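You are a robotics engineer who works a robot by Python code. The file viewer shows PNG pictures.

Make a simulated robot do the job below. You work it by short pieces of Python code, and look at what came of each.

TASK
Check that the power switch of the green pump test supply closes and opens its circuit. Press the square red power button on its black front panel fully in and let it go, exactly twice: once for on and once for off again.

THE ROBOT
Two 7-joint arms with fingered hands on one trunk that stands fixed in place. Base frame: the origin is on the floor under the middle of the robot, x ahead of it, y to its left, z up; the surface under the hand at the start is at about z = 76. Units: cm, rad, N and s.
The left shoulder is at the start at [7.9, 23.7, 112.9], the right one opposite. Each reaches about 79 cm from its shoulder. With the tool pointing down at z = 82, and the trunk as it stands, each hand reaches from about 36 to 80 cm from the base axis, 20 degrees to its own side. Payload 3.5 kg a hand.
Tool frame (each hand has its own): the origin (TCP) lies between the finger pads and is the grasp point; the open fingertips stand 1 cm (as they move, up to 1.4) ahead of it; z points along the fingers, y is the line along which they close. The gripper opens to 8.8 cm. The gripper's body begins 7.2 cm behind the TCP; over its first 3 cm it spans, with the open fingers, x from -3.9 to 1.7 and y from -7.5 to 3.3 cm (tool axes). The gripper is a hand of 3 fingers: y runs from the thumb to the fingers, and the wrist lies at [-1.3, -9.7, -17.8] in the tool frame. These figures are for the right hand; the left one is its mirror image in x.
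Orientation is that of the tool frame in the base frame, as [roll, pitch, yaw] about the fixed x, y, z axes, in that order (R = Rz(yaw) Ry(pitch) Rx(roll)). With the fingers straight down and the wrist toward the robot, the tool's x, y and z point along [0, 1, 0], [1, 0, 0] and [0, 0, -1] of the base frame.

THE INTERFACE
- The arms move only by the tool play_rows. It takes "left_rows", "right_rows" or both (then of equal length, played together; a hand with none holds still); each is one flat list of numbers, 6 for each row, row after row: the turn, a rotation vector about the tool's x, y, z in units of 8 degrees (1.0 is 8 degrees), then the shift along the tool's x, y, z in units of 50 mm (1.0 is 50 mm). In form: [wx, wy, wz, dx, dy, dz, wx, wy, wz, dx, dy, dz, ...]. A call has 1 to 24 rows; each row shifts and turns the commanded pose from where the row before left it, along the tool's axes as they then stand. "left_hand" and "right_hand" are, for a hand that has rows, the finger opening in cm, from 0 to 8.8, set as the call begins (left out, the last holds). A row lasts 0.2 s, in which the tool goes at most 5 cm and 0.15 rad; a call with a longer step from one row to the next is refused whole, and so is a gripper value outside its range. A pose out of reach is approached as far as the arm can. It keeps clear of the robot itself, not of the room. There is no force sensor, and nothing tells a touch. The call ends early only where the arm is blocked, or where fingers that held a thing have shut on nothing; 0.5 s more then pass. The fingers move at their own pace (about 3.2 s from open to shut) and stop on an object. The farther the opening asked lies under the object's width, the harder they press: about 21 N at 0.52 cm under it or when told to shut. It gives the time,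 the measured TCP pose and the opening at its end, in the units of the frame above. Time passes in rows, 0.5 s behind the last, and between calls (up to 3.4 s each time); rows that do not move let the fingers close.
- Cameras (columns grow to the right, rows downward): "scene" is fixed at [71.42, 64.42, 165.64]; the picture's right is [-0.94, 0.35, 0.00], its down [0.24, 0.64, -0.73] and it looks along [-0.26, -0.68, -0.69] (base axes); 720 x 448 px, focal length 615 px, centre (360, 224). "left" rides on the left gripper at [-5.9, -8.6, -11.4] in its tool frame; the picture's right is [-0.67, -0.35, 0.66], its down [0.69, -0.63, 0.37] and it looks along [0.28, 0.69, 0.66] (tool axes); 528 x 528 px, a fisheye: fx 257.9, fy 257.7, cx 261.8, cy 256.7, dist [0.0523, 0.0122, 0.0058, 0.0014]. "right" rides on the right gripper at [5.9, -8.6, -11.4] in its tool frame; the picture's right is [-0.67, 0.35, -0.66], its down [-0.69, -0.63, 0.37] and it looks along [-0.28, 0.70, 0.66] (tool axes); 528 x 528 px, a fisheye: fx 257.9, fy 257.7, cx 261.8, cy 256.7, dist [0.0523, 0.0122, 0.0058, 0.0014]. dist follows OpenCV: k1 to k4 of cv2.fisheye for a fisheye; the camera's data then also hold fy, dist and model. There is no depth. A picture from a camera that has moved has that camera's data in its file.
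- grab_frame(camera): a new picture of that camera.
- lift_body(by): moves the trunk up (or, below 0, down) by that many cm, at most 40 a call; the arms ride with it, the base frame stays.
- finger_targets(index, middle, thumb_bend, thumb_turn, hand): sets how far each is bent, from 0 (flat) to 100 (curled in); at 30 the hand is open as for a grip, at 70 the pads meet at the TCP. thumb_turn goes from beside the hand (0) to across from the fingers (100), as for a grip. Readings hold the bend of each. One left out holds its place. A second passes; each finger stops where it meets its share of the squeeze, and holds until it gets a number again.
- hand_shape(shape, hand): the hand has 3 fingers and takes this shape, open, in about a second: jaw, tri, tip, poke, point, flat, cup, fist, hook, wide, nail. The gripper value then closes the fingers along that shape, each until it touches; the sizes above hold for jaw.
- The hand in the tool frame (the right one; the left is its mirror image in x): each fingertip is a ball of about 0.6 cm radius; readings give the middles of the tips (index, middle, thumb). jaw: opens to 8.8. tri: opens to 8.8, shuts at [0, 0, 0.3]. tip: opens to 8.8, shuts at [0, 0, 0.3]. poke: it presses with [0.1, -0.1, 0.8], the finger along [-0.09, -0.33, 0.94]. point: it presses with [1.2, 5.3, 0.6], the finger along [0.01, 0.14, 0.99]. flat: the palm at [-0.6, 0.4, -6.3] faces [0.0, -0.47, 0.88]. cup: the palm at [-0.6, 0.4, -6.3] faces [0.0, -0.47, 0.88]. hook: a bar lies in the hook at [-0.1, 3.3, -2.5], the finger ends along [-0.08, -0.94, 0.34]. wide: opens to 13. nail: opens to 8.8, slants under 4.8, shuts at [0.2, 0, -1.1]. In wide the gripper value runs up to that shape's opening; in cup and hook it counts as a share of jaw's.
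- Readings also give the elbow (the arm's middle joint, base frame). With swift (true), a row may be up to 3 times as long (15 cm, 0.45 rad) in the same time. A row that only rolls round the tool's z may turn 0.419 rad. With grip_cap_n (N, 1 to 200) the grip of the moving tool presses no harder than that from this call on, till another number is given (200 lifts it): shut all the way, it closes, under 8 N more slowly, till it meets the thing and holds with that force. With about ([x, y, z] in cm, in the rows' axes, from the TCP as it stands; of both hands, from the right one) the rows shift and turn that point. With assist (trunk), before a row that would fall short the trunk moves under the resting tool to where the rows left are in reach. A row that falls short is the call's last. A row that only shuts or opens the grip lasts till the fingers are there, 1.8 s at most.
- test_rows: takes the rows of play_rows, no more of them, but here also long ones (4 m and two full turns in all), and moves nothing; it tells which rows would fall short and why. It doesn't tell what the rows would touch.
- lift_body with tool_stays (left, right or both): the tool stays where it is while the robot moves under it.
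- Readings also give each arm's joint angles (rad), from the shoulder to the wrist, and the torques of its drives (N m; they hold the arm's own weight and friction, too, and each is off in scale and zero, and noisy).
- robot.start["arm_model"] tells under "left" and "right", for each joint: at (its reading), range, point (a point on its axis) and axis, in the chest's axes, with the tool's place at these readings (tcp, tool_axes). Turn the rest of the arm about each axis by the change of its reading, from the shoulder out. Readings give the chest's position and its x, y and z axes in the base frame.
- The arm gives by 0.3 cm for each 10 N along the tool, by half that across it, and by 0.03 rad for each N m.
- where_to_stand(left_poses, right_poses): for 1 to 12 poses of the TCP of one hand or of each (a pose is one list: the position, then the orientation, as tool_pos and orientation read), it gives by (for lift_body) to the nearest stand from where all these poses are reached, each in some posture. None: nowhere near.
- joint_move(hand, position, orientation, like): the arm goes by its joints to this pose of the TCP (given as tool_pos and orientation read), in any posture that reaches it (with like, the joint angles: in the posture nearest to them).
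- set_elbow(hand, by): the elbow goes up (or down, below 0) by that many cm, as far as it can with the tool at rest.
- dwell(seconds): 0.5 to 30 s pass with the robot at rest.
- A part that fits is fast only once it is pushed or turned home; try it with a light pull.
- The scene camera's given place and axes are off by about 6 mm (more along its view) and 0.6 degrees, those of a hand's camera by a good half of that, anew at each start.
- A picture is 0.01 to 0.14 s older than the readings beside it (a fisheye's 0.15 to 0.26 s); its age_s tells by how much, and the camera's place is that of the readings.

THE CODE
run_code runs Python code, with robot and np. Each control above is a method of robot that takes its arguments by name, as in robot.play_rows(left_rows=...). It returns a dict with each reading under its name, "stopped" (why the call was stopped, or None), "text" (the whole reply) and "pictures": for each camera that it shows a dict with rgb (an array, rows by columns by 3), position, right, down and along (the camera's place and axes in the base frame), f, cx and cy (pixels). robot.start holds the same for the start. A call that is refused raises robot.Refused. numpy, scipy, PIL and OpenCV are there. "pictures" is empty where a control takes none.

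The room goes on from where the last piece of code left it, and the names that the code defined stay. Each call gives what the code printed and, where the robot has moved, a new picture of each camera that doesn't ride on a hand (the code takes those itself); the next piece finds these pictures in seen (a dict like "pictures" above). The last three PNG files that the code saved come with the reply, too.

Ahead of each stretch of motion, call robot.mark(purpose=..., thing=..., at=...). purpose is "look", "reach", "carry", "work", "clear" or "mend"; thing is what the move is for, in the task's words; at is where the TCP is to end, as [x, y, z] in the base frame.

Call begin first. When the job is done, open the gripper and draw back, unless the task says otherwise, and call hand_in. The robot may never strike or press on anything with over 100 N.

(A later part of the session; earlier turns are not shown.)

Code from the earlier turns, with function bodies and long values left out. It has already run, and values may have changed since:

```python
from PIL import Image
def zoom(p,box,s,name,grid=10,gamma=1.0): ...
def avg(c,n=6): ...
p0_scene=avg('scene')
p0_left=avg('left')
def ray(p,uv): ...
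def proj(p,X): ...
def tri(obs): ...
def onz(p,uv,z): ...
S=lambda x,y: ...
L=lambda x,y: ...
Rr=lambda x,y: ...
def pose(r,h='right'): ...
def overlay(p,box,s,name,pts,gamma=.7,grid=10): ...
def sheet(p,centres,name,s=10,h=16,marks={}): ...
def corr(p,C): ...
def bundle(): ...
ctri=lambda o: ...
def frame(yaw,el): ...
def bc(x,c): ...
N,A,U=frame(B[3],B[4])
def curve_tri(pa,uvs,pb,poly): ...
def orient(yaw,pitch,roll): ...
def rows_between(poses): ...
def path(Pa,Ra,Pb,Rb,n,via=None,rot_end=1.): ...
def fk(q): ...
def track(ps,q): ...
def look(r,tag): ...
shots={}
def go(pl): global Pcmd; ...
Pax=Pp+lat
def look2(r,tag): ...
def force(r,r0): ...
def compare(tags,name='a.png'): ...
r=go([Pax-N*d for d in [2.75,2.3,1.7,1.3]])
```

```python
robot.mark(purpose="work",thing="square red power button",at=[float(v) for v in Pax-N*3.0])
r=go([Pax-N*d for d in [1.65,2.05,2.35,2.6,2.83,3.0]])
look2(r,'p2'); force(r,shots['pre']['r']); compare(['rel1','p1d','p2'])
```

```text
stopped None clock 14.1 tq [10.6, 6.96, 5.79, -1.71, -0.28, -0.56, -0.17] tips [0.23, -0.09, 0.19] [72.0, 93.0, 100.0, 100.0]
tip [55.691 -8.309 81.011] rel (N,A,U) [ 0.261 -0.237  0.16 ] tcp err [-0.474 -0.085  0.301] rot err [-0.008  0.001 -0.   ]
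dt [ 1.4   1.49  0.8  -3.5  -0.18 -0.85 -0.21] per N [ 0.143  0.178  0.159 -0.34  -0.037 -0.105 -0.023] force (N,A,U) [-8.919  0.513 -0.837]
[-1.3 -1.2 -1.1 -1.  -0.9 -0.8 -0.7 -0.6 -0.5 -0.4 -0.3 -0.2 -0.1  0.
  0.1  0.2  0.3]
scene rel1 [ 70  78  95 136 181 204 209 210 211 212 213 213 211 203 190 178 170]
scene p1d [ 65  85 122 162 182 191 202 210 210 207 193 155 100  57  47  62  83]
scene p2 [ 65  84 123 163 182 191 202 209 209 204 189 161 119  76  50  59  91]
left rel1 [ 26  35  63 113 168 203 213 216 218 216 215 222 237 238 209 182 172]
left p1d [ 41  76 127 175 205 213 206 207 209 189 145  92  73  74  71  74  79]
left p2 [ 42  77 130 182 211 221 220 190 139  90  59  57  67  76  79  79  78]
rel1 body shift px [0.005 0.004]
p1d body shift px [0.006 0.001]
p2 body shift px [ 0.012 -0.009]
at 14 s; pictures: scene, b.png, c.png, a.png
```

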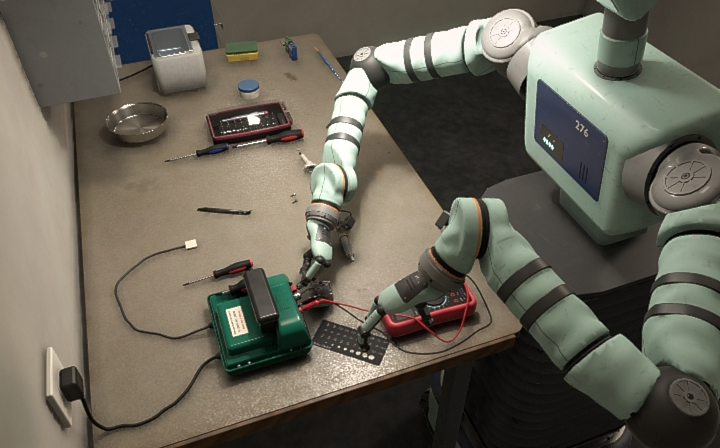

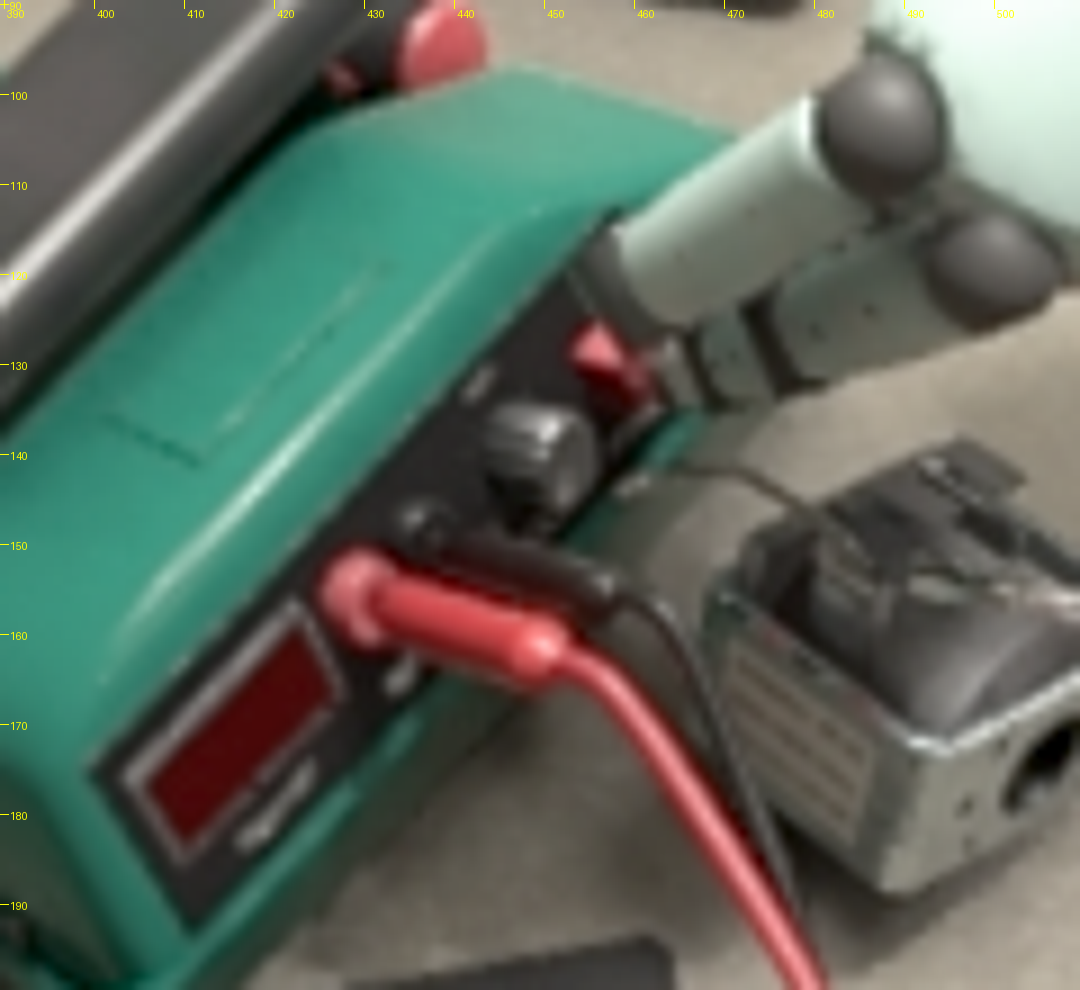

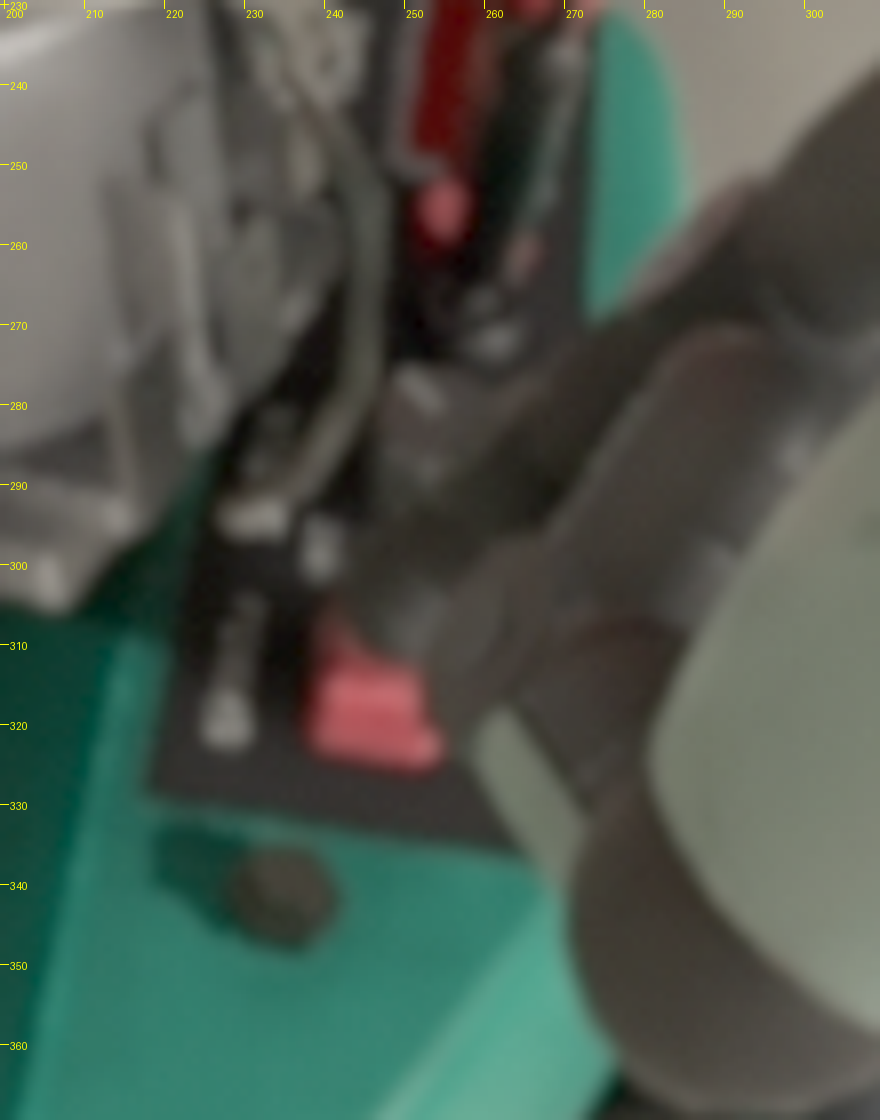

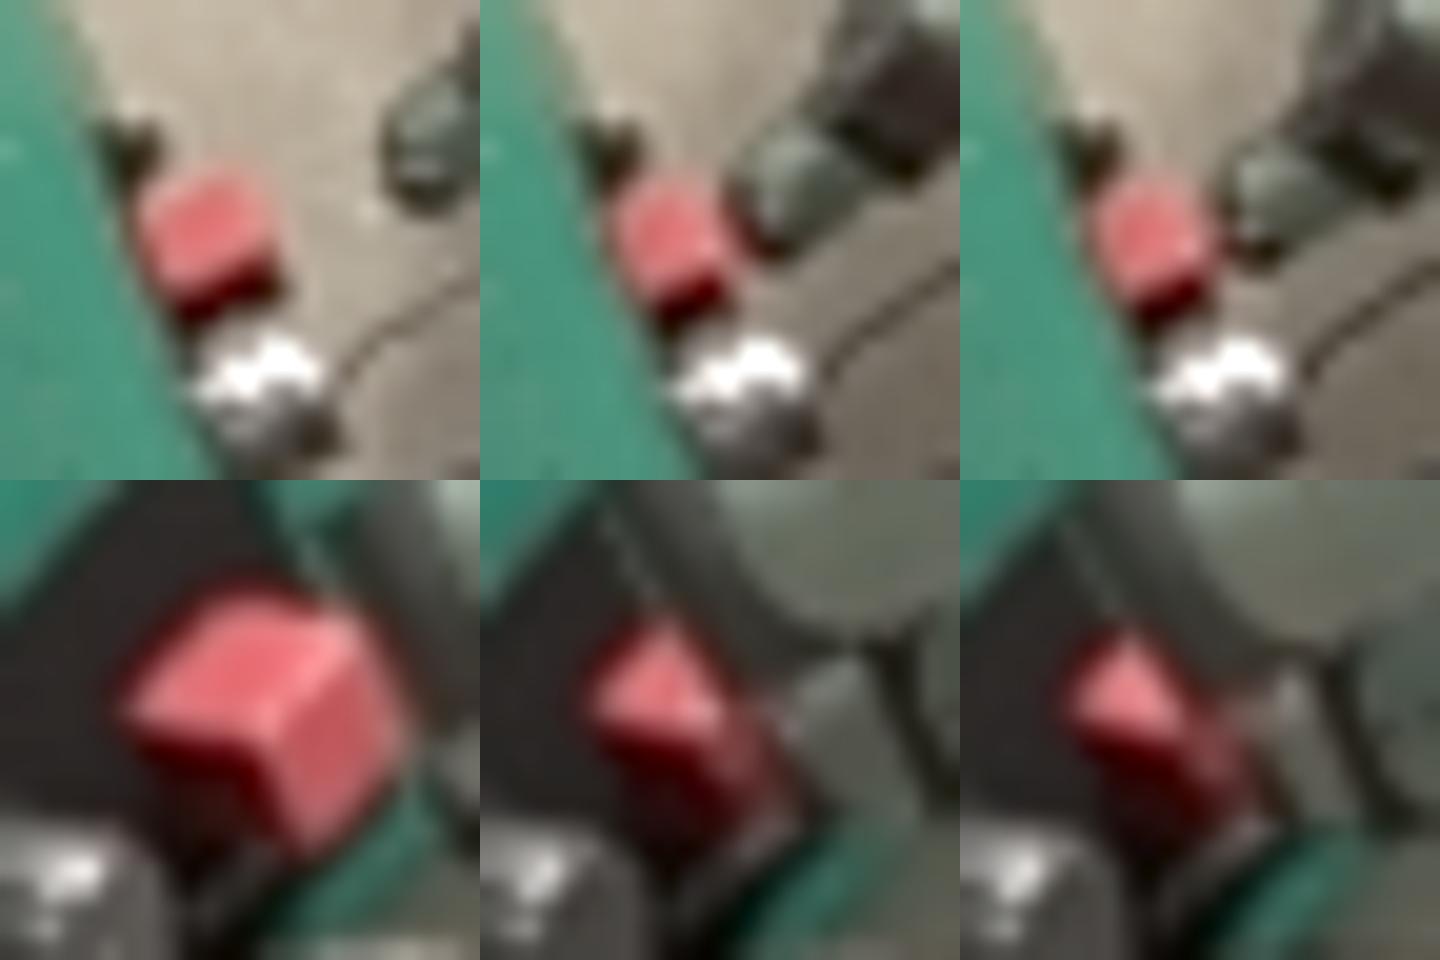

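```python
Pe=np.array([47.,-13.,96.])
a0=Pax-N*1.5; via=a0+N*4.5+U*1.0
pl=[Pax-N*2.7,Pax-N*2.2,a0]+[(1-s)**2*a0+2*s*(1-s)*via+s*s*Pe for s in [.11,.25,.41,.57,.72,.85,.95,1.]]
robot.mark(purpose="clear",thing="square red power button",at=[float(v) for v in Pe])
r=go(pl)
r=robot.hand_shape(shape='jaw',hand='right'); r=robot.dwell(seconds=0.5)
print(r['right_tool_pos'],r['right_opening'],r['right_shape'])
e_s=avg('scene');e_l=avg('left')
def pair(p,q,box,s,name):
    ims=[Image.fromarray(x['rgb']).crop(box).resize(((box[2]-box[0])*s,(box[3]-box[1])*s),Image.BICUBIC) for x in (p,q)]
    out=Image.new('RGB',(ims[0].width*2,ims[0].height)); out.paste(ims[0],(0,0)); out.paste(ims[1],(ims[0].width,0)); out.save(name)
pair(p0_left,e_l,(390,90,528,210),5,'a.png'); pair(p0_scene,e_s,(150,140,400,390),3,'b.png')
```

```text
stopped None clock 16.8 tq [7.29, 5.83, 4.62, 0.3, -0.12, 0.35, -0.02] tips [0.22, 0.12, 0.3] [71.0, 93.0, 100.0, 100.0]
[46.99, -13.34, 96.21] 8.1 jaw
at 24 s; pictures: scene, a.png, b.png
```

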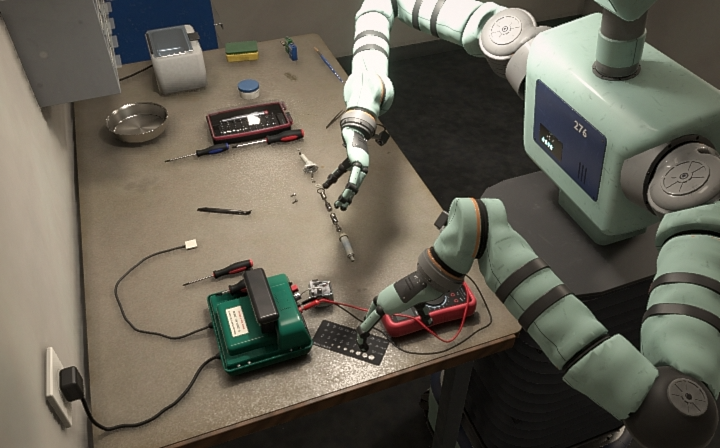

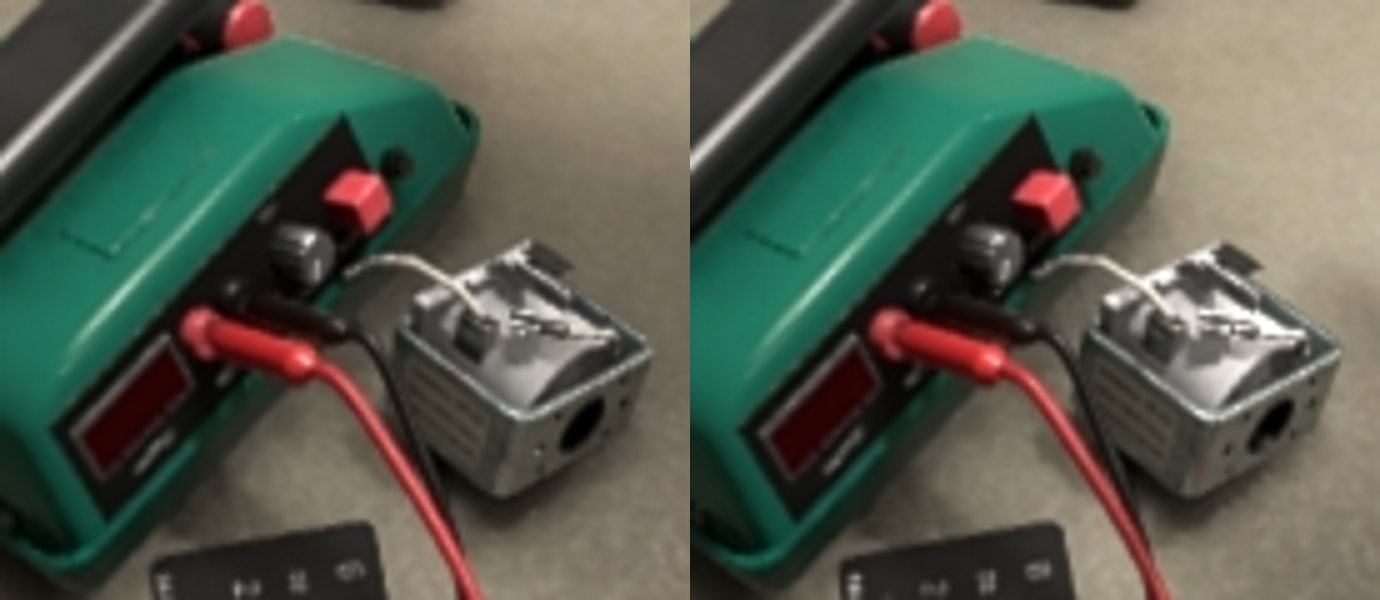

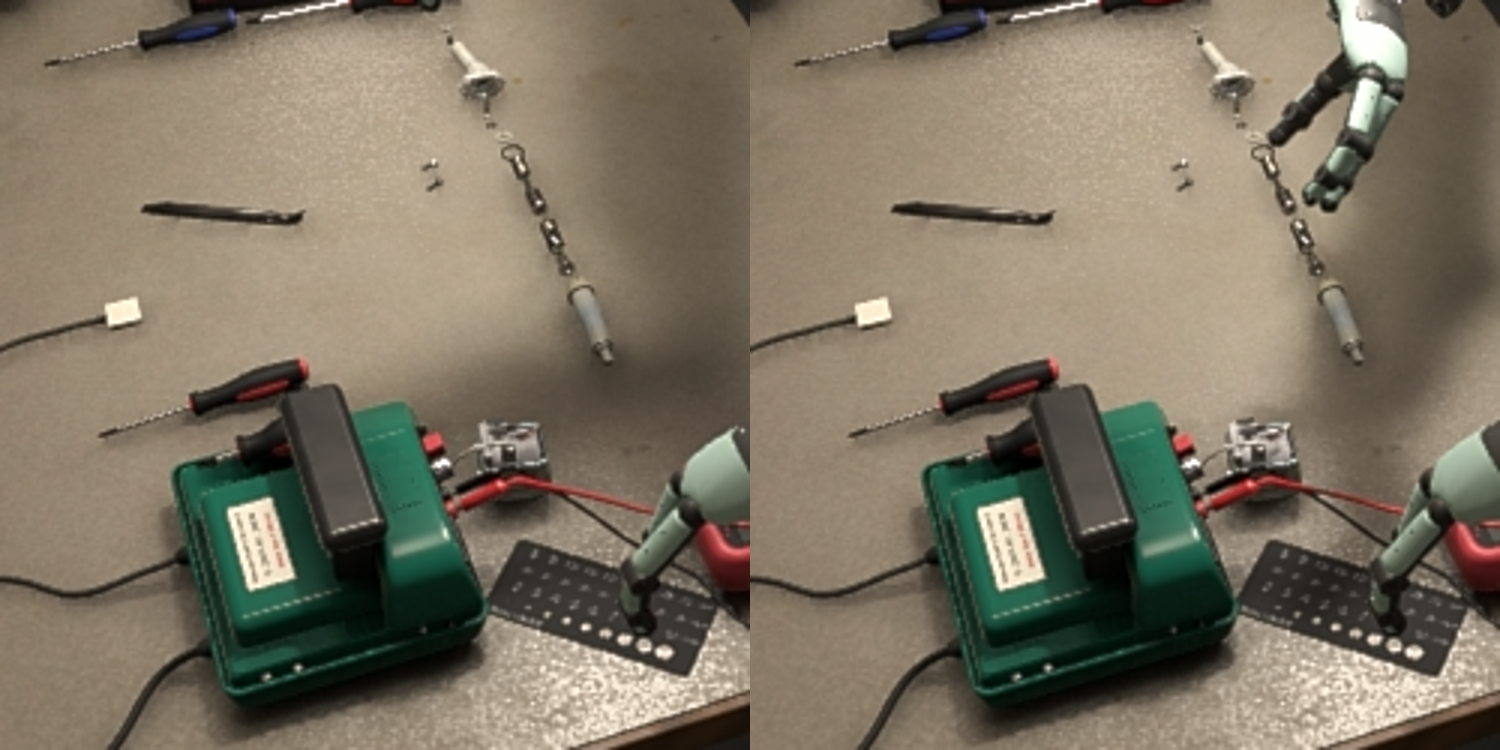

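Request:
hand_in()

```text
Handed in.
```

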